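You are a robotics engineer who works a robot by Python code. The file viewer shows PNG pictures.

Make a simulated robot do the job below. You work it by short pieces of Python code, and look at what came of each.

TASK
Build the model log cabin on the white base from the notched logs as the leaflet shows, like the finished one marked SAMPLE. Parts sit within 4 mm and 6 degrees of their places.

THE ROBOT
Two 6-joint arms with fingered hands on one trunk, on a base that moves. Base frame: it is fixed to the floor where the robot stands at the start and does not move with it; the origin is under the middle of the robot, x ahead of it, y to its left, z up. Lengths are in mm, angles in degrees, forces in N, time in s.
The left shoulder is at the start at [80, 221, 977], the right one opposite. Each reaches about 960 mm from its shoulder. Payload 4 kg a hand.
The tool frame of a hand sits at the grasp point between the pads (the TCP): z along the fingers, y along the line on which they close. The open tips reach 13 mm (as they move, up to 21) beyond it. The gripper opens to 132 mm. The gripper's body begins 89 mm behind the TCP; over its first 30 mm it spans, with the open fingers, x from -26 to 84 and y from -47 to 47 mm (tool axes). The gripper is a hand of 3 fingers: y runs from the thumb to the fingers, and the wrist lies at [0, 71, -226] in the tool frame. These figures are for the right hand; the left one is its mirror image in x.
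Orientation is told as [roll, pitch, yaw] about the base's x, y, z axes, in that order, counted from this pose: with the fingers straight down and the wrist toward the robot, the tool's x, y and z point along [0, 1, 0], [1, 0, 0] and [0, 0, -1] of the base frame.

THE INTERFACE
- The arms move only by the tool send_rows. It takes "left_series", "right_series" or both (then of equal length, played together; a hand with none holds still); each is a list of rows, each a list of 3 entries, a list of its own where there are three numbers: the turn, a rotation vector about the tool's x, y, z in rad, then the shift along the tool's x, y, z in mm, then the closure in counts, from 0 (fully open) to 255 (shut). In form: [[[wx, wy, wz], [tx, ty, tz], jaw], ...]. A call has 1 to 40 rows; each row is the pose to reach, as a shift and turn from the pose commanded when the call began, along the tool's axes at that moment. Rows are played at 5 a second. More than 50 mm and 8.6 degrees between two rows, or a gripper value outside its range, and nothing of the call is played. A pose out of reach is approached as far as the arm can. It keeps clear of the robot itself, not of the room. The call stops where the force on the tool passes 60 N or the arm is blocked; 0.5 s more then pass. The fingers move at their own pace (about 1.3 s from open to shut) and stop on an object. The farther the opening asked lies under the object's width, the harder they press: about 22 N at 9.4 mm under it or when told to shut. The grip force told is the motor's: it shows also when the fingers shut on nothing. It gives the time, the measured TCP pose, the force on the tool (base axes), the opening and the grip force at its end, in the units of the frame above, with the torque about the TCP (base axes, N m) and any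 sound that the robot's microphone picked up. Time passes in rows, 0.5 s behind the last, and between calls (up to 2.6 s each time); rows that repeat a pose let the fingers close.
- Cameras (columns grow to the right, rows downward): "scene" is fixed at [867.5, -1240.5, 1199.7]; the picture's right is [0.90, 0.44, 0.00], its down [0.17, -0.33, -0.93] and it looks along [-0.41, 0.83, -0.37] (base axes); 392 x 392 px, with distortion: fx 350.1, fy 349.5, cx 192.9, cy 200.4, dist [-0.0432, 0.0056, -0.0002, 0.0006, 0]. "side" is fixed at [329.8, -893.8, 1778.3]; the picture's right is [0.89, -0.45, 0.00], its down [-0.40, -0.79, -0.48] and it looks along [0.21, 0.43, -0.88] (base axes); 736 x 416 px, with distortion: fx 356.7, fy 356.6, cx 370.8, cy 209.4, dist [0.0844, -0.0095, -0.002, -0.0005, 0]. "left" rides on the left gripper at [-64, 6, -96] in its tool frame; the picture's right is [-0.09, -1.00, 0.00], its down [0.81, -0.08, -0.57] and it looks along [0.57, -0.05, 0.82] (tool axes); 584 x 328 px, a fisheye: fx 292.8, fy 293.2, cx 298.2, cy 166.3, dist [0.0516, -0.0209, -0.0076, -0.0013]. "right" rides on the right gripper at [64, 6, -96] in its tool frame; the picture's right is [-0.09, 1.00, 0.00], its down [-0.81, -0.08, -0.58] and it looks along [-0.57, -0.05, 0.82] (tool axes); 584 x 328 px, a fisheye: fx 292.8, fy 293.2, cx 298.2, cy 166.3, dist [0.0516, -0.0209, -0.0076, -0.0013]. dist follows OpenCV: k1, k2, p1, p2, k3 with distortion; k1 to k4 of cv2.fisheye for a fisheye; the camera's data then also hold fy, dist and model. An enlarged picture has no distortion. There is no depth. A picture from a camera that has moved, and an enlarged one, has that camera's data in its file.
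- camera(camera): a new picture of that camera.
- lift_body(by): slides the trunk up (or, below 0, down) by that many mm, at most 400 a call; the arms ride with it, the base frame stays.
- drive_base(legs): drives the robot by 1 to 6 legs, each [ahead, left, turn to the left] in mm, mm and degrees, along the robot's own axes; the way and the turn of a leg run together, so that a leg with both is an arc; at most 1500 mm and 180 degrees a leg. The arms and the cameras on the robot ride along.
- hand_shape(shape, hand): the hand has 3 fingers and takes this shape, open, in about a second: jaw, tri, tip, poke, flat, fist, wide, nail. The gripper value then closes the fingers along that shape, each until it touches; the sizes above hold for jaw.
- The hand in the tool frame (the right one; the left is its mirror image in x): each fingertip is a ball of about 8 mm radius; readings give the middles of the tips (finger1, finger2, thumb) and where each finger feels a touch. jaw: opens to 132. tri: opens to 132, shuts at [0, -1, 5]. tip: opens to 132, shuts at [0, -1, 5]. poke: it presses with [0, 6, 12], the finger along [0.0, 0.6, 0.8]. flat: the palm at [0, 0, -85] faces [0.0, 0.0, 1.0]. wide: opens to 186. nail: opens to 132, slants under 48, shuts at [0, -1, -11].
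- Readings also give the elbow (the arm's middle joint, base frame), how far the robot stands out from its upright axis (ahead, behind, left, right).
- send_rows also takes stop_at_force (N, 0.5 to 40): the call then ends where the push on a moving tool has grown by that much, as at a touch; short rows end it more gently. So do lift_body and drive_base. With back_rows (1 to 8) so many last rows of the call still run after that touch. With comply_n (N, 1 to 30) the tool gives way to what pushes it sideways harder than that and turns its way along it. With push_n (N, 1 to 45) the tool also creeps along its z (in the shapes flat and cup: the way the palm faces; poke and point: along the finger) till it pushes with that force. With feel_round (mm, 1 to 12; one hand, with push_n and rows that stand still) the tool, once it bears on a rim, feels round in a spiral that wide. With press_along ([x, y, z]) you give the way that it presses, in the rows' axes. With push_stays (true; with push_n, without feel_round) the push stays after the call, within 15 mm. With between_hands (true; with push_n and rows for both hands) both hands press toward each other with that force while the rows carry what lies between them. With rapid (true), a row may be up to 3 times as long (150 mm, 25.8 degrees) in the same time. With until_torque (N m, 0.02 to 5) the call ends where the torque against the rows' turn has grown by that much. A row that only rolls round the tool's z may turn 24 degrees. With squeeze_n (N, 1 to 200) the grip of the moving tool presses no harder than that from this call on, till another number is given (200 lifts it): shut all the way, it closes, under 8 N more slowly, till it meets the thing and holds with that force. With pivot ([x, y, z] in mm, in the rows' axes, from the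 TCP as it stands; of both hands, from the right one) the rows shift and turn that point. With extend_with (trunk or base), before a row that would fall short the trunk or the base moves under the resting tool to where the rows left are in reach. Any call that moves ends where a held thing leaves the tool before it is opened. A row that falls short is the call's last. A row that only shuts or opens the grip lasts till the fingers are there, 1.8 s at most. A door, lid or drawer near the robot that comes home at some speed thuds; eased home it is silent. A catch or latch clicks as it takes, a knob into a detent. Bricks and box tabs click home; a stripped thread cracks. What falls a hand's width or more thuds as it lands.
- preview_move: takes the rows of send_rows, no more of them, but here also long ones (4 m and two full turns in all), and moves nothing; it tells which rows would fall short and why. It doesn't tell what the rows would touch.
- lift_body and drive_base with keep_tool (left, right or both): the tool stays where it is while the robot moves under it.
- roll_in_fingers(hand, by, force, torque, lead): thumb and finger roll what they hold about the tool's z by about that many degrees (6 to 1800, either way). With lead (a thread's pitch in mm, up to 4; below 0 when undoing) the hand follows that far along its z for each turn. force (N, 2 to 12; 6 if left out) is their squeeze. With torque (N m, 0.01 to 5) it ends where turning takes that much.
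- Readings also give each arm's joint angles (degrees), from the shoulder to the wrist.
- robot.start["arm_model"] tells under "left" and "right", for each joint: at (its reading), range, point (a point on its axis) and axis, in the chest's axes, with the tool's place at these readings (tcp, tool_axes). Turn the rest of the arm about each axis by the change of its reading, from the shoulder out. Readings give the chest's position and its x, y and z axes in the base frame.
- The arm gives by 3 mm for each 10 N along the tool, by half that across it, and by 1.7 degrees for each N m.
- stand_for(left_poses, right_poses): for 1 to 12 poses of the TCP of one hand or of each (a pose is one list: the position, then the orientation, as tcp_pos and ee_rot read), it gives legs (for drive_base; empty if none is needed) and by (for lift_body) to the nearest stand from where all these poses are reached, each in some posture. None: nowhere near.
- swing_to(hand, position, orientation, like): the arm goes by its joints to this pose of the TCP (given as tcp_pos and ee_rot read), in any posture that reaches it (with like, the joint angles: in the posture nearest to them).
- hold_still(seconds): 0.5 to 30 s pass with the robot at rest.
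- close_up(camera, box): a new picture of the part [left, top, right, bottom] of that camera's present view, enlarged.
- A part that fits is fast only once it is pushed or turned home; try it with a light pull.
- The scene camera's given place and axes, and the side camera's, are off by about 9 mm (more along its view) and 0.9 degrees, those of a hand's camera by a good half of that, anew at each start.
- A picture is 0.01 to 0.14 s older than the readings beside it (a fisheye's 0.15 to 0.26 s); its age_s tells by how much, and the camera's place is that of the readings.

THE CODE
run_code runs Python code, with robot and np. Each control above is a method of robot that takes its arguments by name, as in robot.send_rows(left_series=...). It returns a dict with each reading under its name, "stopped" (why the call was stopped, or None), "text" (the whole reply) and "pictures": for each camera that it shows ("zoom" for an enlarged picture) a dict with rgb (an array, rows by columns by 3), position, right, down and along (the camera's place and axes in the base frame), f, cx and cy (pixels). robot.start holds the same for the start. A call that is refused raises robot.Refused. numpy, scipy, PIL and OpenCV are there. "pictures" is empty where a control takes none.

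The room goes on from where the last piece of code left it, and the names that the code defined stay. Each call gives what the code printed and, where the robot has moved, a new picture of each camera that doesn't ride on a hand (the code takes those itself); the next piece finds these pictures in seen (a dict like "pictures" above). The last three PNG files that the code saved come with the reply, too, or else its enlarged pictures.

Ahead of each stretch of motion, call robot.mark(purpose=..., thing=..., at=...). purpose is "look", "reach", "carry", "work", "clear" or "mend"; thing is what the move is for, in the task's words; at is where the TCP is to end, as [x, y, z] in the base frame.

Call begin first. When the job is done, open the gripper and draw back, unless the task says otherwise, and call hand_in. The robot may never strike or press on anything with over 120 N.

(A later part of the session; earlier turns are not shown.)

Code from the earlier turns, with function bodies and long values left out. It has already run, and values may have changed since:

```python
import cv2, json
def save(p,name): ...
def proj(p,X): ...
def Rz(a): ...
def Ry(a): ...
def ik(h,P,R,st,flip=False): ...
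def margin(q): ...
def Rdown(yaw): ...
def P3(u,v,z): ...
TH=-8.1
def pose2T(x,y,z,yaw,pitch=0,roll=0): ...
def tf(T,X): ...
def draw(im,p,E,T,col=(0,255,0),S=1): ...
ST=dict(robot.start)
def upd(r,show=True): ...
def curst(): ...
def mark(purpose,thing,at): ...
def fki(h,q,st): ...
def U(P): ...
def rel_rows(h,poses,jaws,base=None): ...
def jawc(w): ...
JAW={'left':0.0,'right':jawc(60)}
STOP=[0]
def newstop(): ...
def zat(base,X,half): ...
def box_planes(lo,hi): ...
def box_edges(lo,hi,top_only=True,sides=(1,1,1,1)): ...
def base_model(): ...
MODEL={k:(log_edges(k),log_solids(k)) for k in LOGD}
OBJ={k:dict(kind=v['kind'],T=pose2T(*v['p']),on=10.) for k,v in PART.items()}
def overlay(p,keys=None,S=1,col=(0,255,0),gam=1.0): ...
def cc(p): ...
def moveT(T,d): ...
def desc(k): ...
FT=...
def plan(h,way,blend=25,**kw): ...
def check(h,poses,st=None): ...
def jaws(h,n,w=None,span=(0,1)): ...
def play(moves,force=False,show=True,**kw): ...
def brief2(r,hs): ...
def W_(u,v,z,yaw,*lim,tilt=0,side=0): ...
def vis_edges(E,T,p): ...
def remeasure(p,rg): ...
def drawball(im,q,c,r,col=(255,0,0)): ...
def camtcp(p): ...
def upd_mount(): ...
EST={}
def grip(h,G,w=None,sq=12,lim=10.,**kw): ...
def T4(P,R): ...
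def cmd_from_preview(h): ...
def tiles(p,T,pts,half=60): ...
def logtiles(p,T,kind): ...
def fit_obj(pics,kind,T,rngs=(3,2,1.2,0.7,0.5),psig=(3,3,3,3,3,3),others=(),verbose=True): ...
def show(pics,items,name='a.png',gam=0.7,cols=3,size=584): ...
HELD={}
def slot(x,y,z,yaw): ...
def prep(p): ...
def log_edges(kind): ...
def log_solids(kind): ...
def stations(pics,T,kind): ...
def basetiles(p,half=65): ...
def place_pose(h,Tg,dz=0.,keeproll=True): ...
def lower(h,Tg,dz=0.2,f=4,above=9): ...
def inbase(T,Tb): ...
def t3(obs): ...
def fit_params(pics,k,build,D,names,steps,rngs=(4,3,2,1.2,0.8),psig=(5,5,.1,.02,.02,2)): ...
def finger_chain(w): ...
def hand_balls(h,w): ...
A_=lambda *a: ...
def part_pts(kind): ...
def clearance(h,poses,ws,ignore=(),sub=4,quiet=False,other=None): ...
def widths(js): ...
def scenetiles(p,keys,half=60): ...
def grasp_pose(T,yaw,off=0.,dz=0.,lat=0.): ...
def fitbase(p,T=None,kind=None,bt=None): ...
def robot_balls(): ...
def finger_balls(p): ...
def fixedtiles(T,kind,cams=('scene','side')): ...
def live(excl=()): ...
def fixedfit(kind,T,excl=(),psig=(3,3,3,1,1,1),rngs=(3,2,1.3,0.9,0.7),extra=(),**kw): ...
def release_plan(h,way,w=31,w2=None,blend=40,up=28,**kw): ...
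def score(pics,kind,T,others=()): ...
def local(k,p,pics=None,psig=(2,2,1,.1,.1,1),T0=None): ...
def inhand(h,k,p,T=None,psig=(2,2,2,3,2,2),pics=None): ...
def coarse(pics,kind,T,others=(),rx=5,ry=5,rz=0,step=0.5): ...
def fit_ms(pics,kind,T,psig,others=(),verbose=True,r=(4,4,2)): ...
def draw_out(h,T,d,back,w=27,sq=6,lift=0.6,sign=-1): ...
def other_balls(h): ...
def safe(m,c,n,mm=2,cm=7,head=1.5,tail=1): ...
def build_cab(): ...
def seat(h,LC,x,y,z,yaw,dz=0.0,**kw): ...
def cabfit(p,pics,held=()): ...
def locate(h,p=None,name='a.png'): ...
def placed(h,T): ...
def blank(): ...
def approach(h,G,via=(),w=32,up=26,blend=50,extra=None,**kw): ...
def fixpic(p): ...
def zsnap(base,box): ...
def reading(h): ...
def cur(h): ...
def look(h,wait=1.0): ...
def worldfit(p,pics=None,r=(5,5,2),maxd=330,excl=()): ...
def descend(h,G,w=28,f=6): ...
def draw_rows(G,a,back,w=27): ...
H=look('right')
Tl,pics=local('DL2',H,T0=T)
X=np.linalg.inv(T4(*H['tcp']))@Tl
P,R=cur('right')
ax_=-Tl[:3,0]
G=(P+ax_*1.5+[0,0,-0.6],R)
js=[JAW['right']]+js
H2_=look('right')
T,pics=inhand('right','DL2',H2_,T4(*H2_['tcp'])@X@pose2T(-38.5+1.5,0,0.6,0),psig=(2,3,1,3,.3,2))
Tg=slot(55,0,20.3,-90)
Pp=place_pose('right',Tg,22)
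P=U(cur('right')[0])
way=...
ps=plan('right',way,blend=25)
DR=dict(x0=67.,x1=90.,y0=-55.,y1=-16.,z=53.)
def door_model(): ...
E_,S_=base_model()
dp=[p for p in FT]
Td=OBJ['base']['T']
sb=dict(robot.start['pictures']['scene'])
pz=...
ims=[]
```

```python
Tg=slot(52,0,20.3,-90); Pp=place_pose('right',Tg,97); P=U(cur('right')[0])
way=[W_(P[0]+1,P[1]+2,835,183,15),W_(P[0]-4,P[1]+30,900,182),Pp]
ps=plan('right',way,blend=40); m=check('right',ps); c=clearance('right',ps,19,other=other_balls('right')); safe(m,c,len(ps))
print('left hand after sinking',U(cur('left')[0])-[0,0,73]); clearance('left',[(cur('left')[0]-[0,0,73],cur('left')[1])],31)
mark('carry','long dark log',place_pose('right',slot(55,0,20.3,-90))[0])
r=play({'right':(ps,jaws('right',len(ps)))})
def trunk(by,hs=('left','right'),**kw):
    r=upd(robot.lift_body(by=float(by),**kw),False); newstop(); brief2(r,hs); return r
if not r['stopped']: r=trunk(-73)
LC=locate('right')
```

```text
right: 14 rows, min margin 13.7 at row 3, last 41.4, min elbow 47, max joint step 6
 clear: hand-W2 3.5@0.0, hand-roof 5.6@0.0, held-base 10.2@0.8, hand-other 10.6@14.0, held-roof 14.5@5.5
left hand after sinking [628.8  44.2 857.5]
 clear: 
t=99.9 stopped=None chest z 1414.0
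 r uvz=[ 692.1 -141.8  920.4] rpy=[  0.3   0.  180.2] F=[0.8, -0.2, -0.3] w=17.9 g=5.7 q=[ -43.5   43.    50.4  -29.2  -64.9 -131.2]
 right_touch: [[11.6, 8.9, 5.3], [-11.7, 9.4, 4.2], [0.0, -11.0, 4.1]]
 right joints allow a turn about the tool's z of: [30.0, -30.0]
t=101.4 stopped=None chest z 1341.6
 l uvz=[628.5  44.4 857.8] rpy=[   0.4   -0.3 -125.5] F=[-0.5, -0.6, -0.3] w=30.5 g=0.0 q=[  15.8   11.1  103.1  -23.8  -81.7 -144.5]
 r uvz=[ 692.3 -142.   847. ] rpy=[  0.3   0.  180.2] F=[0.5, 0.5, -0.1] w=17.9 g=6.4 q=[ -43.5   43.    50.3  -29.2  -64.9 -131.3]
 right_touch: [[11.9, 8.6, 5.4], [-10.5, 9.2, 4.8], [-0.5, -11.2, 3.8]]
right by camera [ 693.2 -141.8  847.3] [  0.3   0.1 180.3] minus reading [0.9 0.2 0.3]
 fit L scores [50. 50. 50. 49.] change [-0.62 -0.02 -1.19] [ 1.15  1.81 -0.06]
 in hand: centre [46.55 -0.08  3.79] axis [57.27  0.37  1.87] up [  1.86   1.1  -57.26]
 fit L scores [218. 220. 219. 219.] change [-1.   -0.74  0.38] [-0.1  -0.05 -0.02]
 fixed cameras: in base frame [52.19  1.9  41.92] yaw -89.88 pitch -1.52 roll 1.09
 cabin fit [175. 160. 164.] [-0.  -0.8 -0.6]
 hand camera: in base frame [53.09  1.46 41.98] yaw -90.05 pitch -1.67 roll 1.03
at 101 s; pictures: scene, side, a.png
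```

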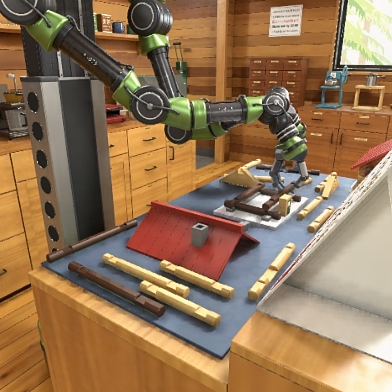

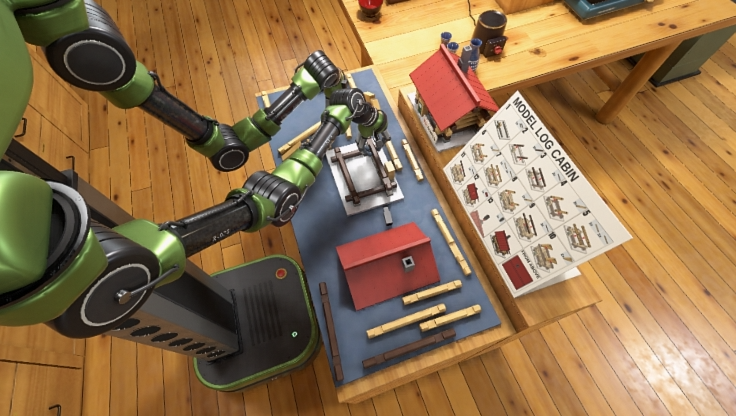

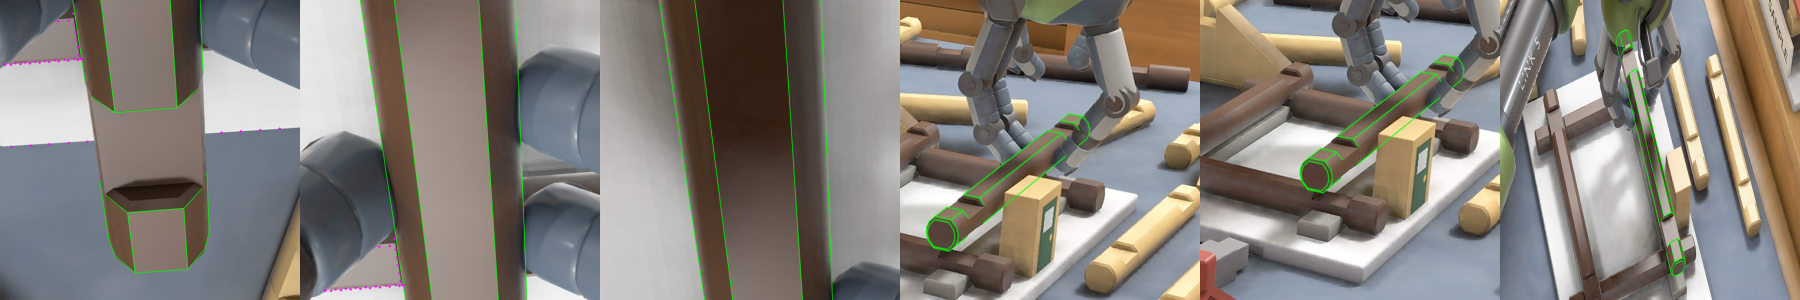

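```python
r=seat('right',LC,55,0,20.3,-90)
def verify(h,name='a.png'):
    p=look(h); k=HELD[h][0]; kind=OBJ[k]['kind']; T=T4(*p['tcp'])@HELD[h][1]
    ft=fixedtiles(T,kind); Tf=fit_ms(ft,kind,T,(3,3,3,.5,.6,.4),live(),r=(3.5,3.5,2.3)); D=inbase(Tf,OBJ['base']['T'])
    show(ft,[(kind,Tf)],name,size=330); return Tf
Tf=verify('right')
```

```text
right: 8 rows, min margin 36.1 at row 7, last 36.1, min elbow 38, max joint step 2
goal [ 695.6 -143.4  824.3]
t=103.3 stopped=None chest z 1341.6
 r uvz=[ 694.7 -142.8  825. ] rpy=[  1.8   0.2 180.3] F=[1.3, -0.6, 0.4] w=17.9 g=6.0 q=[ -43.7   44.8   43.2  -31.6  -61.2 -128.4]
 right_touch: [[12.5, 8.8, 4.4], [-11.5, 8.9, 5.7], [-0.1, -9.6, 4.7]]
 right joints allow a turn about the tool's z of: [20.0, -30.0]
right by camera [ 695.  -144.6  825.5] [  1.7   0.1 180.2] minus reading [ 0.4 -1.8  0.5]
 fit L scores [196. 196. 195. 196.] change [-2.33 -0.41 -0.44] [-0.3  -0.15  0.23]
 in base frame [54.28  0.33 20.4 ] yaw -89.76 pitch -0.02 roll 0.89
at 103 s; pictures: scene, side, a.png
```

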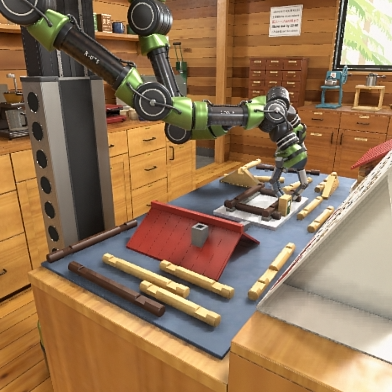

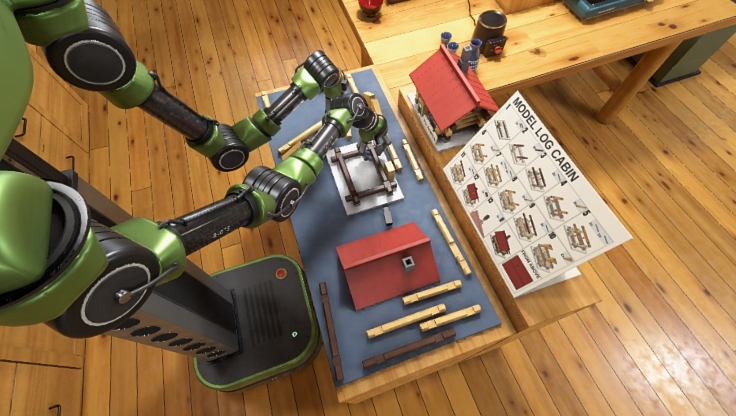

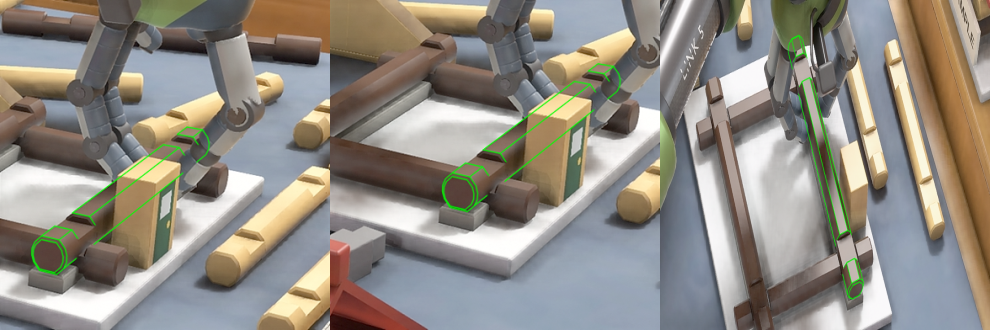

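```python
placed('right',slot(54.4,0.3,20.3,-89.8))
def scan(h,pts,zcs):
    st=curst()
    for n,(u,v,z,y) in pts.items(): print(f'{n:8s}',[(lambda s: None if s is None else (round(s[0][2]),round(margin(s[0]))))(ik(h,*W_(u,v,z,y),st[:3]+(zc,))) for zc in zcs])
zcs=(1360,1380,1400,1420,1440); print(zcs)
scan('right',{'LS5':(700,-626,803,88.4),'LS5+':(700,-626,860,88.4),'rgt':(641,-269,835,90),'rgt+':(641,-269,857,90),'LL2':(590,-673,803,90),'back':(586,-199,845,180)},zcs)
scan('left',{'LS2':(660,54,803,168.3),'lft':(641,-109,835,90),'lft+':(641,-109,857,90),'lft++':(641,-109,880,90),'W1':(732,151,803,180)},zcs)
for k in('roof','LS5','LS2','G1'):
    Tn=fit_ms(fixedtiles(OBJ[k]['T'],OBJ[k]['kind']),OBJ[k]['kind'],OBJ[k]['T'],(2,2,.05,.02,.02,1),live([k]),r=(2,2,0)); print(k,desc(Tn))
    if k=='roof': OBJ[k]['T']=Tn
blank()
```

```text
(1360, 1380, 1400, 1420, 1440)
LS5      [(68, 19), (64, 22), (60, 25), (55, 28), (50, 31)]
LS5+     [(77, 12), (74, 15), (71, 17), (67, 20), (64, 23)]
rgt      [(51, 1), (46, 5), (40, 8), (33, 13), (19, 17)]
rgt+     [(55, -2), (51, 1), (46, 4), (41, 8), (34, 13)]
LL2      [(94, 18), (91, 21), (88, 23), (84, 26), (80, 28)]
back     [(82, 39), (79, 40), (76, 42), (72, 44), (68, 46)]
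LS2      [(86, 31), (83, 33), (79, 34), (75, 36), (71, 38)]
lft      [(87, 7), (84, 9), (81, 12), (78, 14), (74, 17)]
lft+     [(90, 4), (87, 7), (84, 9), (81, 12), (78, 14)]
lft++    [(93, 2), (90, 4), (88, 6), (85, 9), (82, 11)]
W1       [(59, 28), (54, 30), (49, 32), (43, 35), (36, 34)]
 fit roof scores [257. 257. 132. 241.] change [1.84 1.07 0.05] [ 0.01 -0.   -0.03]
roof [ 606.7 -504.3  790.3    0.2]
 fit S scores [242. 242. 134. 116.] change [-0.01  0.03 -0.03] [0. 0. 0.]
LS5 [ 694.8 -625.1  800.2   -1.5]
 fit S scores [99. 99. 99. 99.] change [0.23 0.35 0.01] [-0.    0.01 -0.01]
LS2 [ 660.1   54.3  800.2 -101.7]
 fit G scores [83. 82. 83. 83.] change [0.11 0.1  0.03] [0.   0.01 0.08]
G1 [768.7  72.5 790.3  92.2]
at 103 s; pictures: a.png
```

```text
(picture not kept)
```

```python
def yaw_of(R): return np.degrees(np.arctan2(R[1,1],R[0,1]))-TH
def azim(h,P):
    S=fki(h,[0]*6,curst())[2]; d=P-S; return np.degrees(np.arctan2(d[1],d[0]))-TH
def spin_way(h,Pa,ya,Pb,yb,tilt=30,n=12,width=125):
    out=[]
    for f in np.arange(1,n+1)/n:
        P=Pa+(Pb-Pa)*f; y=ya+(yb-ya)*f; az=azim(h,P); psi=y-az; t=tilt*np.cos(np.radians(np.clip(psi/width,-1,1)*90))**2*min(1,f*4,(1-f)*4)
        out.append((P,Rz(az+TH)@Ry(-t)@Rz(-az-TH)@Rdown(y+TH)))
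    return out
def let_go(h,w=31):
    P,R=cur(h); return play({h:([(P+[0,0,0.3],R),(P+[0,0,0.6],R)],[jawc(w)]*2)},show=False)
mark('clear','long dark log',cur('right')[0]+[0,0,68])
r=let_go('right'); print(ST['right_grip_width'])
r=trunk(68)
GR=grasp_pose(OBJ['LS5']['T'],90,off=0,dz=2.6,lat=-5); GL=grasp_pose(OBJ['LS2']['T'],170,off=0,dz=2.6,lat=-1)
P=U(cur('right')[0])
psR,jsR=approach('right',GR,[W_(P[0],P[1]-110,925,165),W_(690,-560,925,100)],w=27,blend=60)
PL=cur('left')[0]
way=spin_way('left',PL,yaw_of(cur('left')[1]),GL[0]+[0,0,85],168.3,tilt=32)+[(GL[0]+[0,0,27],GL[1],12.)]
psL=plan('left',way,blend=25,wmax=12); check('left',psL); jsL=jaws('left',len(psL),34); clearance('left',psL,34)
print(robot.preview_move(left_series=rel_rows('left',psL,jsL))['text'])
```

```text
30.9
t=106.2 stopped=None chest z 1407.4
 l uvz=[629.   44.8 925. ] rpy=[   0.2   -0.2 -125.7] F=[-1.3, -0.3, 0.1] w=30.5 g=0.1 q=[  15.8   11.1  103.   -23.8  -81.7 -144.5]
 r uvz=[ 695.6 -142.1  891.5] rpy=[  1.8   0.2 180.2] F=[0.0, 0.7, 1.2] w=31.1 g=0.1 q=[ -43.6   45.    42.8  -31.6  -61.1 -128.4]
right: 20 rows, min margin 13.5 at row 11, last 22.1, min elbow 41, max joint step 9
 clear: hand-other 9.2@0.0, hand-roof 9.7@13.5, hand-LS5 10.0@20.0, hand-LL2 14.1@20.0, arm-other 16.3@0.0
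left: 35 rows, min margin -4.7 at row 12, last 33.0, min elbow 82, max joint step 12
 clear: hand-LS2 16.3@35.0, hand-LL1 20.3@33.0
left hand would fall short: row 10, 11, 12, 13, 14, 15, 16, 17, 18, 19, 20, 21, 22, 23, 24, 25, 26, 27, 28, 29, 30, 31 (row 10: joint 5 at its end (1 is at the shoulder); short by 1.0 mm and 9.0 degrees; another posture of the arm reaches the last pose; with extend_with the robot looks for a place from which the rows are in reach)
left fingertips at the last pose, as now bent (base frame): [[643.0, -22.0, 825.0], [635.0, -44.0, 825.0], [684.0, -49.0, 826.0]]
at 106 s; pictures: scene, side
```

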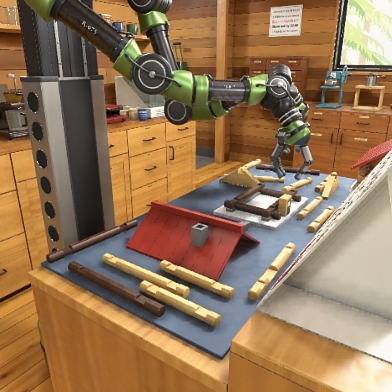

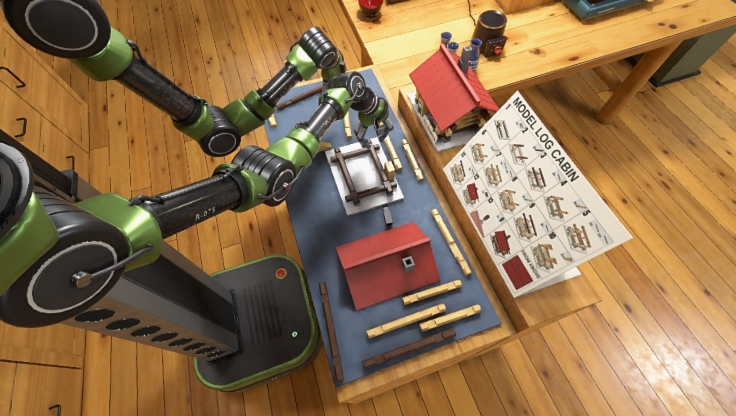

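```python
def spin_way(h,Pa,ya,Pb,yb,n=18,want=7):
    fs=np.arange(0,n+1)/n; st=curst(); ts=[]
    def pose(f,t):
        P=Pa+(Pb-Pa)*f; az=azim(h,P); return P,Rz(az+TH)@Ry(-t)@Rz(-az-TH)@Rdown(ya+(yb-ya)*f+TH)
    for f in fs:
        for t in range(0,75,2):
            s=ik(h,*pose(f,t),st)
            if s is not None and 115-abs(s[0][4])>=want: break
        ts.append(t)
    ts=np.array(ts,float); e=np.array([max(ts[j]-9*abs(i-j) for j in range(n+1)) for i in range(n+1)]); e[0]=e[-1]=0; print('lean',e)
    return [pose(f,t) for f,t in zip(fs[1:],e[1:])]
way=spin_way('left',PL,yaw_of(cur('left')[1]),GL[0]+[0,0,75],168.3)+[(GL[0]+[0,0,27],GL[1],12.)]
psL=plan('left',way,blend=25,wmax=13); m=check('left',psL); jsL=jaws('left',len(psL),34); c=clearance('left',psL,34)
psR,jsR=approach('right',GR,[W_(P[0],P[1]-110,930,165),W_(690,-590,935,100)],w=27,blend=60)
psL=[cur('left')]*3+psL; jsL=[JAW['left']]*3+jsL
safe(m,c,len(psL)-3)
mark('reach','short light logs',GL[0])
r=play({'right':(psR,jsR),'left':(psL,jsL)},rapid=True)
Lp=look('left'); TL,pics=local('LS2',Lp); show(pics,[('S',TL)],size=300)
```

```text
lean [ 0.  0.  0.  7. 16. 25. 34. 40. 42. 42. 40. 36. 30. 21. 12.  3.  0.  0.  0.]
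left: 33 rows, min margin 7.1 at row 15, last 33.0, min elbow 82, max joint step 13
 clear: hand-LS2 16.3@33.0, hand-LL1 20.3@31.0
right: 20 rows, min margin 14.1 at row 11, last 22.1, min elbow 41, max joint step 9
 clear: hand-other 9.2@0.0, hand-LS5 10.0@20.0, hand-LL2 14.1@20.0, hand-roof 14.5@20.0, arm-other 16.3@0.0
t=114.7 stopped=None chest z 1408.7
 r uvz=[ 693.3 -629.1  829.4] rpy=[ 0.3 -0.1 88.6] F=[1.0, 0.1, -0.3] w=28.7 g=0.0 q=[ -1.7  24.   68.2 -39.9 -93.7 -89.3]
 l uvz=[660.3  52.5 831. ] rpy=[  0.2   0.1 168.2] F=[0.0, 0.0, -0.1] w=34.1 g=0.1 q=[ 25.3  13.5  83.6  25.3 -65.3 139.2]
 left joints allow a turn about the tool's z of: [100.0, -20.0]
 right joints allow a turn about the tool's z of: [50.0, -80.0]
left by camera [660.4  53.5 828. ] [  0.1   0.1 168.3] minus reading [ 0.1  1.1 -3. ]
 fit S scores [57. 57. 41. 59.] change [ 1.09  1.04 -2.43] [ 0.   -0.01 -0.07]
at 115 s; pictures: scene, side, a.png
```

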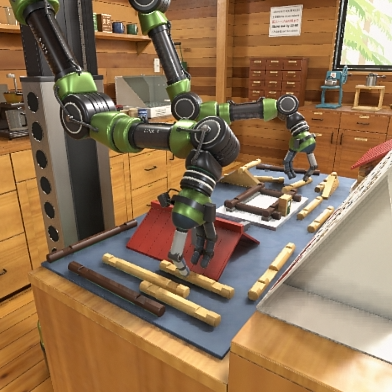

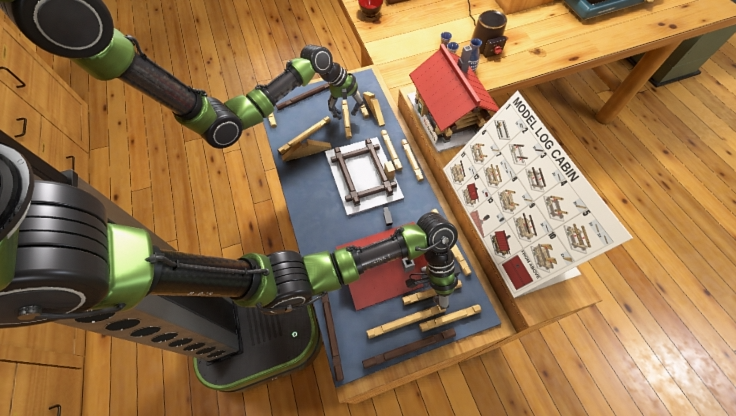

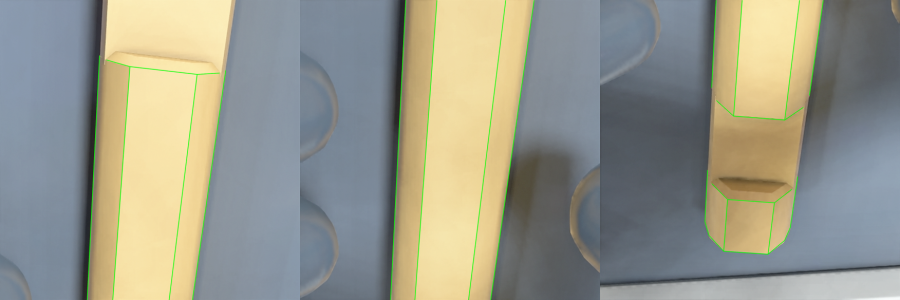

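```python
def pick(h,k,T,yaw,off=0.,lat=0.,w=28,dz=2.8,sq=6,shift=0.):
    G=grasp_pose(T,yaw,off=off,dz=dz,lat=-1+lat); ps,js=descend(h,G,w); G2=(G[0]+G[1][:,1]*shift+[0,0,0.2],G[1])
    r=play({h:(ps+[G]+[G2],js+[js[-1],255.])},squeeze_n=sq,stop_at_force=7)
    assert r['stopped'] is None and 13<ST[h+'_grip_width']<21 and ST[h+'_gripper_force']>3.5,'no good grip'
    p=look(h); OBJ[k]['live']=False
    X=np.linalg.inv(T4(*G))@T; X[1,3]=0
    Tn,pics=inhand(h,k,p,T4(*p['tcp'])@X,psig=(2,3,1,3,.3,2)); show(pics,[(OBJ[k]['kind'],Tn)],size=250)
    assert 0.5<HELD[h][1][2,3]<4.4,'grip height'
    return Tn
def lift_way(h,dz=30,du=0,dv=0):
    P,R=cur(h); return (P+P3(du,dv,dz),R,15.)
def carry(h,thing,via,x,y,z,yaw,up=21,blend=40,pre=(0,0),dry=False,**kw):
    fl=0 if (cur(h)[1]@HELD[h][1][:3,:3])[2,2]>0 else 180
    Pp=place_pose(h,OBJ['base']['T']@pose2T(x+pre[0],y+pre[1],z,yaw,0,fl),up)
    way=list(via)+[(Pp[0]+[0,0,12],Pp[1]),(Pp[0],Pp[1],12.)]
    ps=plan(h,way,blend=blend); m=check(h,ps); c=clearance(h,ps,19,other=other_balls(h))
    if dry: return
    safe(m,c,len(ps),**kw)
    mark('carry',thing,Pp[0]-[0,0,up]); r=play({h:(ps,jaws(h,len(ps)))})
    assert r['stopped'] is None
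    return locate(h)
mark('reach','short light log',GL[0])
T=pick('left','LS2',TL,170)
print('log yaw now',desc(T)[3])
LC=carry('left','short light log',[lift_way('left',35),W_(650,-10,875,135),W_(641,-100,875,92)],0,80,30.3,-180)
```

```text
left: 8 rows, min margin 33.4 at row 0, last 35.4, min elbow 77, max joint step 1
t=117.7 stopped=None chest z 1408.7
 l uvz=[660.8  52.5 803.3] rpy=[  0.2   0.1 168.2] F=[0.1, -0.3, -0.4] w=17.8 g=6.1 q=[ 25.2  13.6  78.9  26.2 -61.1 137. ]
 left_touch: [[-11.8, 9.5, 4.4], [11.4, 9.5, 3.9], [-0.7, -10.3, 4.5]]
 left joints allow a turn about the tool's z of: [320.0, -20.0]
left by camera [660.2  53.1 802. ] [  0.1  -0.  168.3] minus reading [-0.6  0.5 -1.3]
 fit S scores [53. 54. 54. 52.] change [-1.25  0.93 -0.04] [ 0.96  0.21 -0.6 ]
 in hand: centre [-1.25 -0.93  2.84] axis [57.3  0.6  0.2] up [  0.19   0.97 -57.29]
log yaw now -102.32072587068113
left: 18 rows, min margin 9.1 at row 13, last 10.3, min elbow 78, max joint step 5
 clear: held-DL2_ 10.5@18.0, held-DL1_ 10.5@18.0, hand-LL1 12.6@0.5, held-DS1_ 20.5@18.0, hand-DS1_ 21.3@18.0
t=121.7 stopped=None chest z 1408.7
 l uvz=[ 640.5 -109.3  858. ] rpy=[ 0.4 -0.3 90.8] F=[0.2, 0.5, 0.1] w=17.3 g=6.2 q=[  11.2   16.    84.7   40.6 -105.    89.4]
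 left_touch: [[-11.0, 9.2, 5.1], [12.0, 10.3, 3.8], [-0.4, -10.0, 3.8]]
 left joints allow a turn about the tool's z of: [20.0, -80.0]
left by camera [ 640.5 -109.   856.9] [ 0.6 -0.2 90.7] minus reading [ 0.   0.3 -1.1]
 fit S scores [55. 55. 53. 55.] change [-0.05 -0.15  0.21] [-0.26 -0.56 -0.2 ]
 in hand: centre [-1.31 -0.78  2.63] axis [57.29  0.81 -0.36] up [ -0.37   0.7  -57.29]
 fit S scores [242. 241. 132. 166.] change [ 0.19 -1.11  0.84] [-0.41 -0.12  0.12]
 fixed cameras: in base frame [ 0.75 80.35 52.94] yaw -179.73 pitch 1.06 roll 0.03
 cabin fit [571. 555. 569.] [ 0.  -0.6 -1.7]
 hand camera: in base frame [ 1.08 79.93 53.66] yaw -179.98 pitch 0.93 roll 0.56
at 122 s; pictures: scene, side, a.png
```

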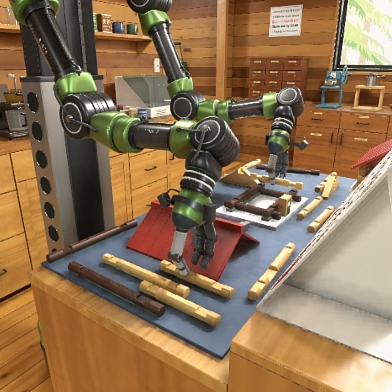

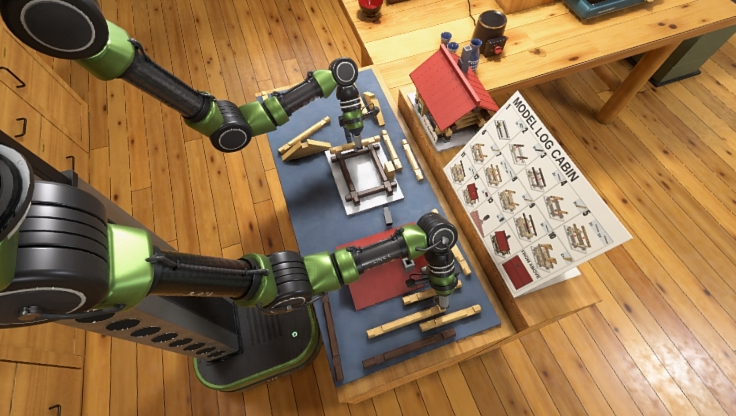

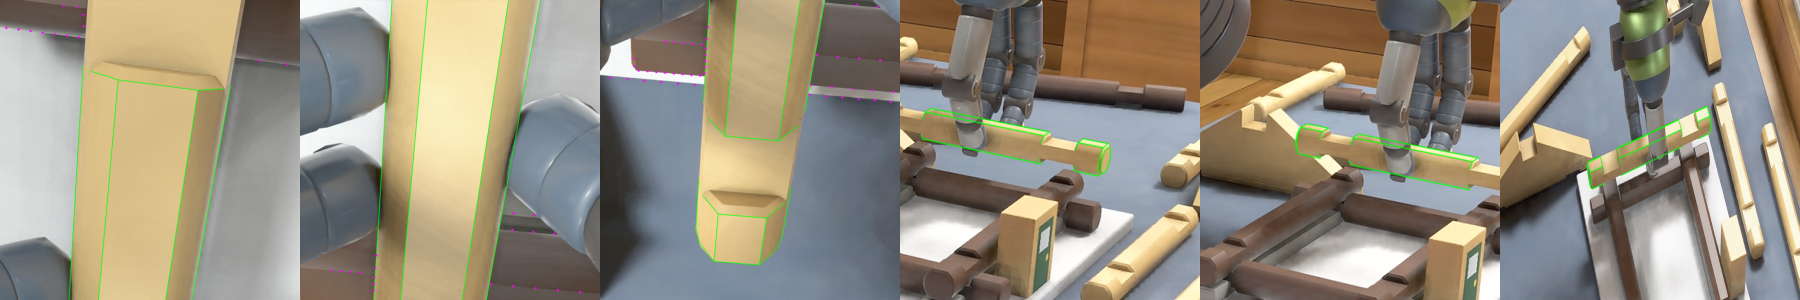

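```python
def finish(h,LC,x,y,z,yaw,tol=1.4):
    r=seat(h,LC,x,y,z,yaw); Tf=verify(h); D=np.linalg.inv(OBJ['base']['T'])@Tf
    assert np.abs(D[:2,3]-[x,y]).max()<tol and abs(D[2,3]-z)<1.3 and abs(D[2,0])<0.02,'not seated'
    a=np.degrees(np.arctan2(D[1,0],D[0,0]))
    return OBJ['base']['T']@pose2T(D[0,3],D[1,3],z,a,0,0 if D[2,2]>0 else 180)
def leave(h,Tn,via,w2=None,G=None,up=26,blend=45,**kw):
    """open, rise and go on; with G the way ends over the next grasp"""
    if Tn is not None: placed(h,Tn)
    way=list(via)+([(G[0]+[0,0,up+22],G[1]),(G[0]+[0,0,up],G[1],12.)] if G is not None else [])
    ps,js=release_plan(h,way,w2=w2,blend=blend); m=check(h,ps); c=clearance(h,ps,widths(js),other=other_balls(h)); safe(m,c,len(ps),head=5,**kw)
    return ps,js
Tn=finish('left',LC,-0.3,80.1,30.3,-180)
GL=grasp_pose(OBJ['W1']['T'],180,off=-10,dz=2.6,lat=-1)
psL,jsL=leave('left',Tn,[W_(650,-40,895,110),W_(715,130,895,170)],G=GL)
mark('reach','window log',GL[0])
r=play({'left':(psL,jsL)})
H=look('right'); TR,pics=local('LS5',H)
Tr=fit_obj([zsnap(H,b) for b in([340,0,520,180],[330,150,500,320])],'roof',moveT(OBJ['roof']['T'],np.r_[TR[:3,3]-OBJ['LS5']['T'][:3,3],0,0,0]),rngs=(2,1.2,.8),psig=(1,2,.3,.05,.05,.3))
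print('eave to log axis',(np.linalg.inv(TR)@Tr@[90,-98,6,1])[:3])
save(overlay(H,['LS5','roof','LL2','LS6'],S=1.3),'b.png')
```

```text
left: 8 rows, min margin 10.6 at row 0, last 13.6, min elbow 80, max joint step 1
goal [ 639.3 -109.1  834.1]
t=123.7 stopped=None chest z 1408.7
 l uvz=[ 639.2 -109.6  834.8] rpy=[-0.6  0.  90.3] F=[-0.5, 0.2, 0.4] w=17.3 g=6.1 q=[  11.3   15.1   82.2   40.3 -101.9   85.9]
 left_touch: [[-11.2, 9.5, 5.0], [11.8, 9.7, 5.4], [1.0, -9.7, 3.6]]
 left joints allow a turn about the tool's z of: [20.0, -80.0]
left by camera [ 638.8 -109.7  834.5] [-0.6 -0.1 90.2] minus reading [-0.5 -0.1 -0.3]
 fit S scores [234. 234. 133. 141.] change [-0.46 -1.19  0.47] [-0.45 -0.25  0.31]
 in base frame [-0.32 79.7  30.13] yaw 179.95 pitch -0.05 roll 0.18
left: 22 rows, min margin 11.0 at row 4, last 31.4, min elbow 52, max joint step 8
 clear: hand-LS2_ 4.4@3.5, hand-DS1_ 9.7@0.0, hand-W1 14.6@22.0, hand-G1 15.0@22.0, hand-base 20.0@0.0
t=129.2 stopped=None chest z 1408.7
 l uvz=[732.4 162.  829.2] rpy=[  0.2   0.3 180.4] F=[-0.2, -0.3, 0.2] w=30.3 g=0.0 q=[ 30.9  32.7  54.   24.2 -53.1 141. ]
 left joints allow a turn about the tool's z of: [50.0, -20.0]
right by camera [ 693.3 -628.9  830. ] [ 0.2 -0.1 88.6] minus reading [-0.  -0.1  0.6]
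 fit S scores [56. 66. 56. 65.] change [ 0.34 -0.36  0.16] [ 0.    0.   -0.05]
 fit roof n 11 med 0.02 change [ 0.    0.07  0.   -0.    0.   -0.03] sd [1.   0.16 0.3  0.05 0.05 0.18]
eave to log axis [ 1.6 23.3 -4. ]
at 129 s; pictures: scene, side, a.png, b.png
```

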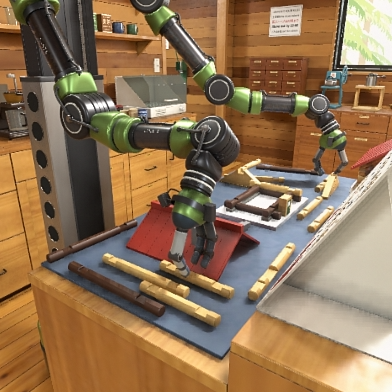

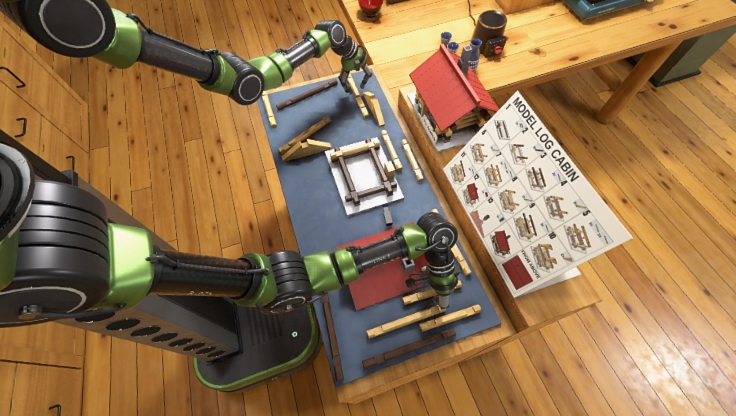

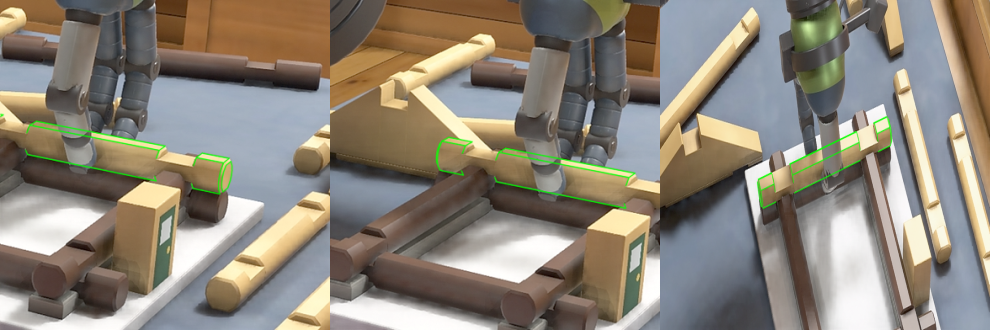

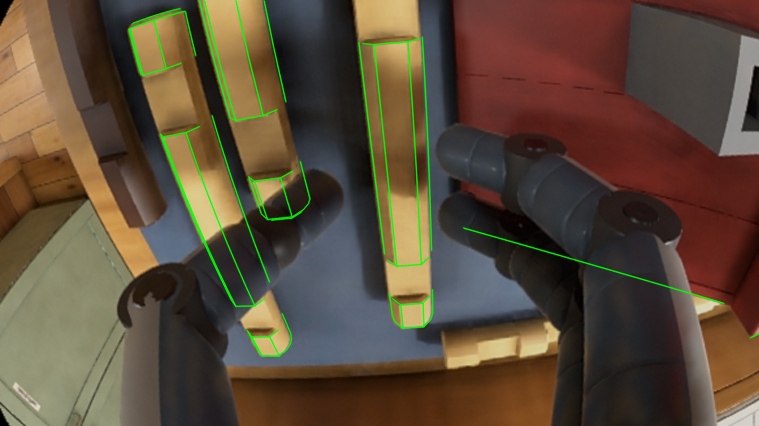

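```python
for off in(0,10,20):
    for lat in(-2,-3.5):
        G=grasp_pose(OBJ['LS5']['T'],90,off=off,dz=3,lat=-1+lat); print(off,lat,end=''); 
        sv=EST['right']; EST['right']=(STOP[0],G[0]+[0,0,20],G[1]); clearance('right',[G],24); EST['right']=sv
print(ST['right_fingertips'],ST['right_grip_width'])
```

```text
0 -2 clear: hand-LS5 -0.6@1.0, hand-roof -0.4@1.0, hand-LL2 -0.1@1.0, hand-LS6 23.9@1.0
0 -3.5 clear: hand-LS5 -2.1@1.0, hand-LL2 -1.3@1.0, hand-roof 1.1@1.0, hand-LS6 22.5@1.0
10 -2 clear: hand-LS5 -0.6@1.0, hand-LL2 -0.3@1.0, hand-roof -0.1@1.0, hand-LS6 23.8@1.0
10 -3.5 clear: hand-LS5 -2.1@1.0, hand-LL2 -1.4@1.0, hand-roof 1.4@1.0, hand-LS6 22.4@1.0
20 -2 clear: hand-LS5 -0.6@1.0, hand-LL2 -0.5@1.0, hand-roof 0.2@1.0, hand-LS6 23.8@1.0
20 -3.5 clear: hand-LS5 -2.1@1.0, hand-LL2 -1.6@1.0, hand-roof 1.7@1.0, hand-LS6 22.4@1.0
[[11.4, 22.7, 5.3], [-11.9, 22.2, 5.7], [-0.1, -24.2, 4.7]] 28.7
at 129 s; pictures: none, as the robot has not moved
```

```python
mark('reach','short light log',grasp_pose(TR,90,dz=3)[0])
T=pick('right','LS5',TR,90,lat=-2.2,w=21.5,dz=3.0)
via=[lift_way('right',30,0,-4),W_(690,-610,915,95),W_(665,-470,922,104),W_(645,-320,885,99)]
carry('right','short light log',via,0,-80,30.3,0,dry=True,up=19)
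```

```text
right: 8 rows, min margin 22.3 at row 0, last 25.8, min elbow 60, max joint step 1
t=132.2 stopped=None chest z 1408.7
 r uvz=[ 695.2 -629.6  802.5] rpy=[-0.3  0.1 88.2] F=[0.3, 0.0, -0.3] w=18.5 g=5.8 q=[ -1.7  24.7  62.7 -40.  -89.8 -85.5]
 right_touch: [[11.0, 10.9, 4.6], [-12.3, 11.1, 4.6], [-0.2, -8.7, 3.9]]
 right joints allow a turn about the tool's z of: [260.0, -80.0]
right by camera [ 694.2 -629.5  804. ] [-0.3  0.2 88.2] minus reading [-1.   0.1  1.5]
 fit S scores [49. 57. 52. 57.] change [-0.98  1.    0.38] [-1.89  0.21  0.51]
 in hand: centre [0.98 1.   2.62] axis [-57.3    0.51   0.23] up [ -0.21   1.89 -57.27]
right: 18 rows, min margin 3.5 at row 12, last 6.2, min elbow 43, max joint step 9
 clear: hand-LL2 -0.3@0.0, hand-roof 4.1@0.0, held-DL2_ 8.5@18.0, held-DL1_ 8.5@18.0, held-door 16.2@18.0
at 132 s; pictures: scene, side, a.png
```

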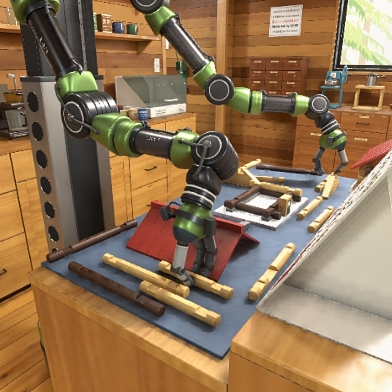

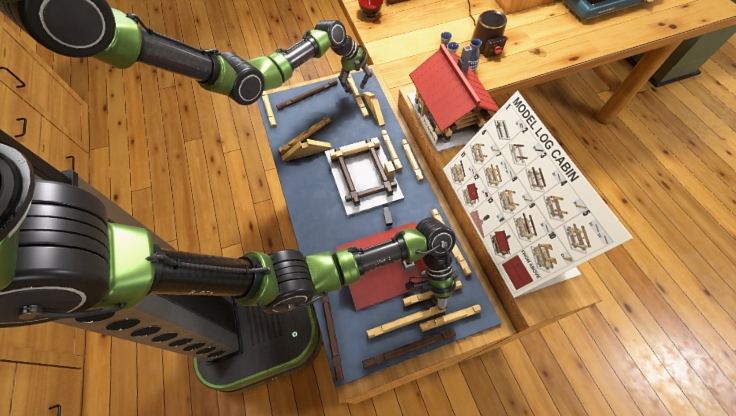

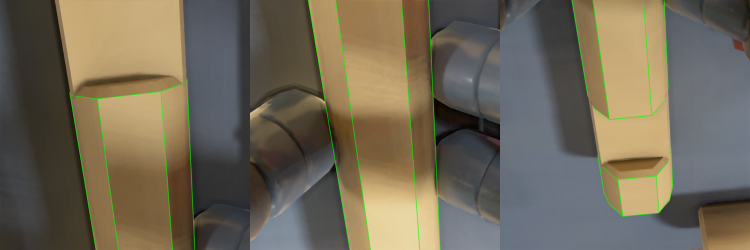

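```python
via=[lift_way('right',30),W_(690,-612,915,95),W_(665,-470,922,104),W_(645,-320,885,99)]
LC=carry('right','short light log',via,0,-80,30.3,0,up=19)
Tn=finish('right',LC,-0.3,-80.0,30.3,0)
GR=grasp_pose(OBJ['LL2']['T'],90,off=-2,dz=2.6,lat=-1)
ps,js=leave('right',Tn,[W_(635,-370,905,101),W_(610,-520,925,100),W_(598,-650,905,92)],G=GR)
mark('reach','long light log',GR[0])
r=play({'right':(ps,js)})
H=look('right'); TR,pics=local('LL2',H); show(pics,[('L',TR)],'b.png',size=250)
```

```text
right: 18 rows, min margin 3.5 at row 12, last 6.2, min elbow 43, max joint step 9
 clear: hand-LL2 -0.3@0.0, hand-roof 4.1@0.0, held-DL2_ 8.5@18.0, held-DL1_ 8.5@18.0, held-door 16.2@18.0
t=136.2 stopped=None chest z 1408.3
 r uvz=[ 641.1 -269.2  854.5] rpy=[ 0.2  0.  89. ] F=[0.3, 0.1, -0.3] w=17.5 g=6.3 q=[ -38.1   39.4   46.8  -32.3 -110.6  -56. ]
 right_touch: [[11.0, 10.7, 5.1], [-12.2, 11.1, 4.9], [0.1, -9.3, 4.0]]
 right joints allow a turn about the tool's z of: [30.0, -110.0]
right by camera [ 641.9 -269.2  855.5] [ 0.2  0.1 89. ] minus reading [ 0.8 -0.1  1. ]
 fit S scores [52. 54. 52. 53.] change [ 0.2   0.03 -0.21] [-0.17  0.75 -0.07]
 in hand: centre [0.77 1.02 2.83] axis [-57.29   0.41   0.98] up [ -0.96   2.07 -57.25]
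 fit S scores [235. 236. 118. 128.] change [ 0.24  0.22 -0.95] [ 0.48 -0.16 -0.01]
 fixed cameras: in base frame [  1.1  -79.01  49.48] yaw -0.38 pitch -0.98 roll -1.62
 cabin fit [537. 540. 533.] [-0.3  0.3  1.1]
 hand camera: in base frame [  1.14 -79.5   49.38] yaw -0.28 pitch -0.98 roll -2.09
right: 7 rows, min margin 6.3 at row 0, last 9.4, min elbow 39, max joint step 1
goal [ 640.4 -270.1  836.4]
t=138.0 stopped=None chest z 1408.3
 r uvz=[ 640.6 -270.5  835.4] rpy=[-1.   0.3 89.4] F=[0.8, -0.6, 0.1] w=16.7 g=5.5 q=[ -38.5   39.4   43.5  -32.5 -107.3  -53.7]
 right_touch: [[11.4, 10.2, 5.0], [-12.0, 10.1, 5.1], [0.8, -9.8, 3.4]]
 right joints allow a turn about the tool's z of: [230.0, -110.0]
right by camera [ 640.8 -269.4  835.2] [-0.9  0.4 89.3] minus reading [ 0.2  1.1 -0.2]
 fit S scores [232. 235. 123. 117.] change [ 0.49 -1.16  0.08] [ 1.07 -0.17  0.16]
 in base frame [  0.29 -80.52  30.25] yaw 0.13 pitch 0.14 roll -1.38
right: 21 rows, min margin 1.6 at row 6, last 21.2, min elbow 38, max joint step 13
 clear: hand-LS5_ 4.9@3.5, hand-DS2_ 10.5@0.0, hand-LL2 14.6@21.0, hand-base 20.4@0.0, hand-LS6 21.2@19.8
Traceback (most recent call last):
  File "code81", line 6, in <module>
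    ps,js=leave('right',Tn,[W_(635,-370,905,101),W_(610,-520,925,100),W_(598,-650,905,92)],G=GR)
          ~~~~~^^^^^^^^^^^^^^^^^^^^^^^^^^^^^^^^^^^^^^^^^^^^^^^^^^^^^^^^^^^^^^^^^^^^^^^^^^^^^^^^^
  File "code78", line 11, in leave
    ps,js=release_plan(h,way,w2=w2,blend=blend); m=check(h,ps); c=clearance(h,ps,widths(js),other=other_balls(h)); safe(m,c,len(ps),head=5,**kw)
                                                                                                                   ~~~~^^^^^^^^^^^^^^^^^^^^^^^^^
  File "code63", line 11, in safe
    assert m>mm and c[0][1][0]>-1.5 and all(d>cm for _,(d,x) in c if head<x<n-tail),'path not clear'
           ^^^^^^^^^^^^^^^^^^^^^^^^^^^^^^^^^^^^^^^^^^^^^^^^^^^^^^^^^^^^^^^^^^^^^^^^
AssertionError: path not clear
at 138 s; pictures: scene, side, a.png
```

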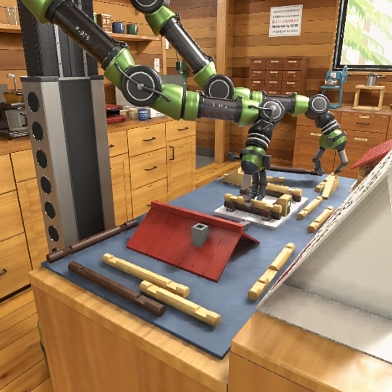

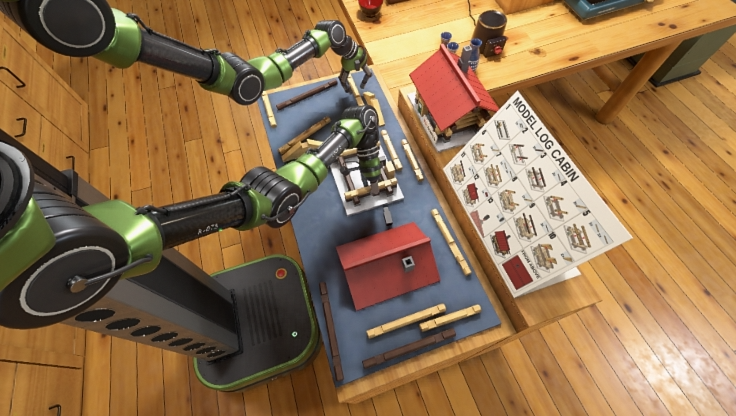

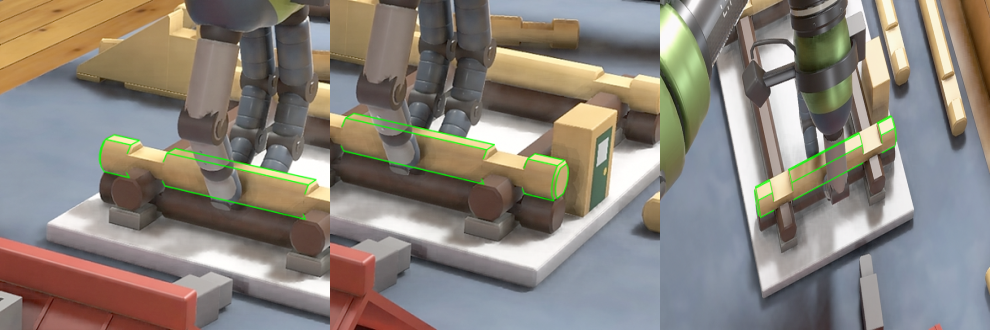

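```python
ps,js=leave('right',None,[W_(638,-340,890,106),W_(610,-480,922,106),W_(598,-650,905,92)],G=GR)
mark('reach','long light log',GR[0])
r=play({'right':(ps,js)})
H=look('right'); TR,pics=local('LL2',H)
G=grasp_pose(TR,90,off=-2,dz=2.8,lat=-1); c=clearance('right',[G],28); assert c[0][1][0]>1
T=pick('right','LL2',TR,90,off=-2)
via=[lift_way('right',30),W_(592,-650,915,96),W_(575,-480,925,135),W_(584,-260,905,176)]
LC=carry('right','long light log',via,-55,0,40.3,90)
```

```text
right: 21 rows, min margin 4.0 at row 5, last 21.2, min elbow 38, max joint step 13
 clear: hand-LS5_ 4.9@3.2, hand-DS2_ 10.5@0.0, hand-LL2 14.6@21.0, hand-base 20.4@0.0, hand-LS6 21.2@19.8
t=143.4 stopped=None chest z 1408.0
 r uvz=[ 599.  -673.6  827.6] rpy=[-0.1 -0.1 90.2] F=[0.5, -0.3, -0.6] w=30.1 g=0.2 q=[  4.    8.   90.5 -39.6 -93.5 -98.6]
 right joints allow a turn about the tool's z of: [30.0, -70.0]
right by camera [ 598.3 -673.3  828.6] [-0.1 -0.2 90.3] minus reading [-0.6  0.3  1. ]
 fit L scores [59. 59. 59. 59.] change [-1.37  0.02 -1.19] [-0.05 -0.01  0.07]
 clear: hand-LL2 3.2@0.8, hand-DX2 13.1@1.0, hand-LS6 20.6@0.2
right: 8 rows, min margin 21.8 at row 0, last 24.6, min elbow 85, max joint step 1
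t=146.5 stopped=None chest z 1408.0
 r uvz=[ 597.9 -672.3  803.6] rpy=[ 0.2  0.2 89.7] F=[-0.4, 0.7, 1.1] w=16.7 g=6.4 q=[  3.7   8.1  86.1 -40.  -90.9 -95.5]
 right_touch: [[12.3, 10.1, 5.3], [-12.0, 10.9, 7.6], [0.5, -9.8, 4.0]]
 right joints allow a turn about the tool's z of: [40.0, -70.0]
right by camera [ 596.9 -672.4  804. ] [ 0.2  0.1 89.7] minus reading [-1.  -0.1  0.4]
 fit L scores [51. 51. 52. 51.] change [0.11 0.16 0.26] [-1.26 -0.29 -0.46]
 in hand: centre [-2.11  0.16  2.54] axis [-57.3   -0.46  -0.3 ] up [  0.29   1.31 -57.28]
right: 22 rows, min margin 12.8 at row 5, last 41.3, min elbow 76, max joint step 7
 clear: held-LS6 8.6@0.0, held-LS2_ 10.5@22.0, held-LS5_ 10.5@22.0, hand-DX2 16.1@0.0, held-DL1_ 20.5@22.0
t=151.5 stopped=None chest z 1407.9
 r uvz=[ 585.9 -191.6  864.2] rpy=[  0.3   0.  180.2] F=[-0.4, 0.8, 0.1] w=16.3 g=6.3 q=[ -47.7   21.5   77.7  -30.   -71.9 -130.3]
 right_touch: [[12.0, 9.8, 4.3], [-11.0, 10.1, 5.4], [-0.4, -9.7, 4.2]]
 right joints allow a turn about the tool's z of: [90.0, -30.0]
right by camera [ 586.1 -191.2  864.7] [  0.1   0.1 180.2] minus reading [0.1 0.4 0.5]
 fit L scores [58. 58. 58. 58.] change [ 0.56  0.1  -0.15] [-1.03 -0.62  0.02]
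 in hand: centre [-2.67  0.25  2.69] axis [-57.29  -0.42  -0.91] up [  0.9    2.34 -57.25]
 fit L scores [189. 189. 189. 189.] change [ 1.98  0.79 -1.14] [0.31 0.22 0.06]
 fixed cameras: in base frame [-55.52   2.31  58.6 ] yaw 90.08 pitch 0.59 roll -2.15
 cabin fit [365. 362. 359.] [ 0.7 -1.2  1. ]
 hand camera: in base frame [-55.45   1.36  58.72] yaw 90.08 pitch 0.91 roll -2.45
at 151 s; pictures: scene, side, a.png
```

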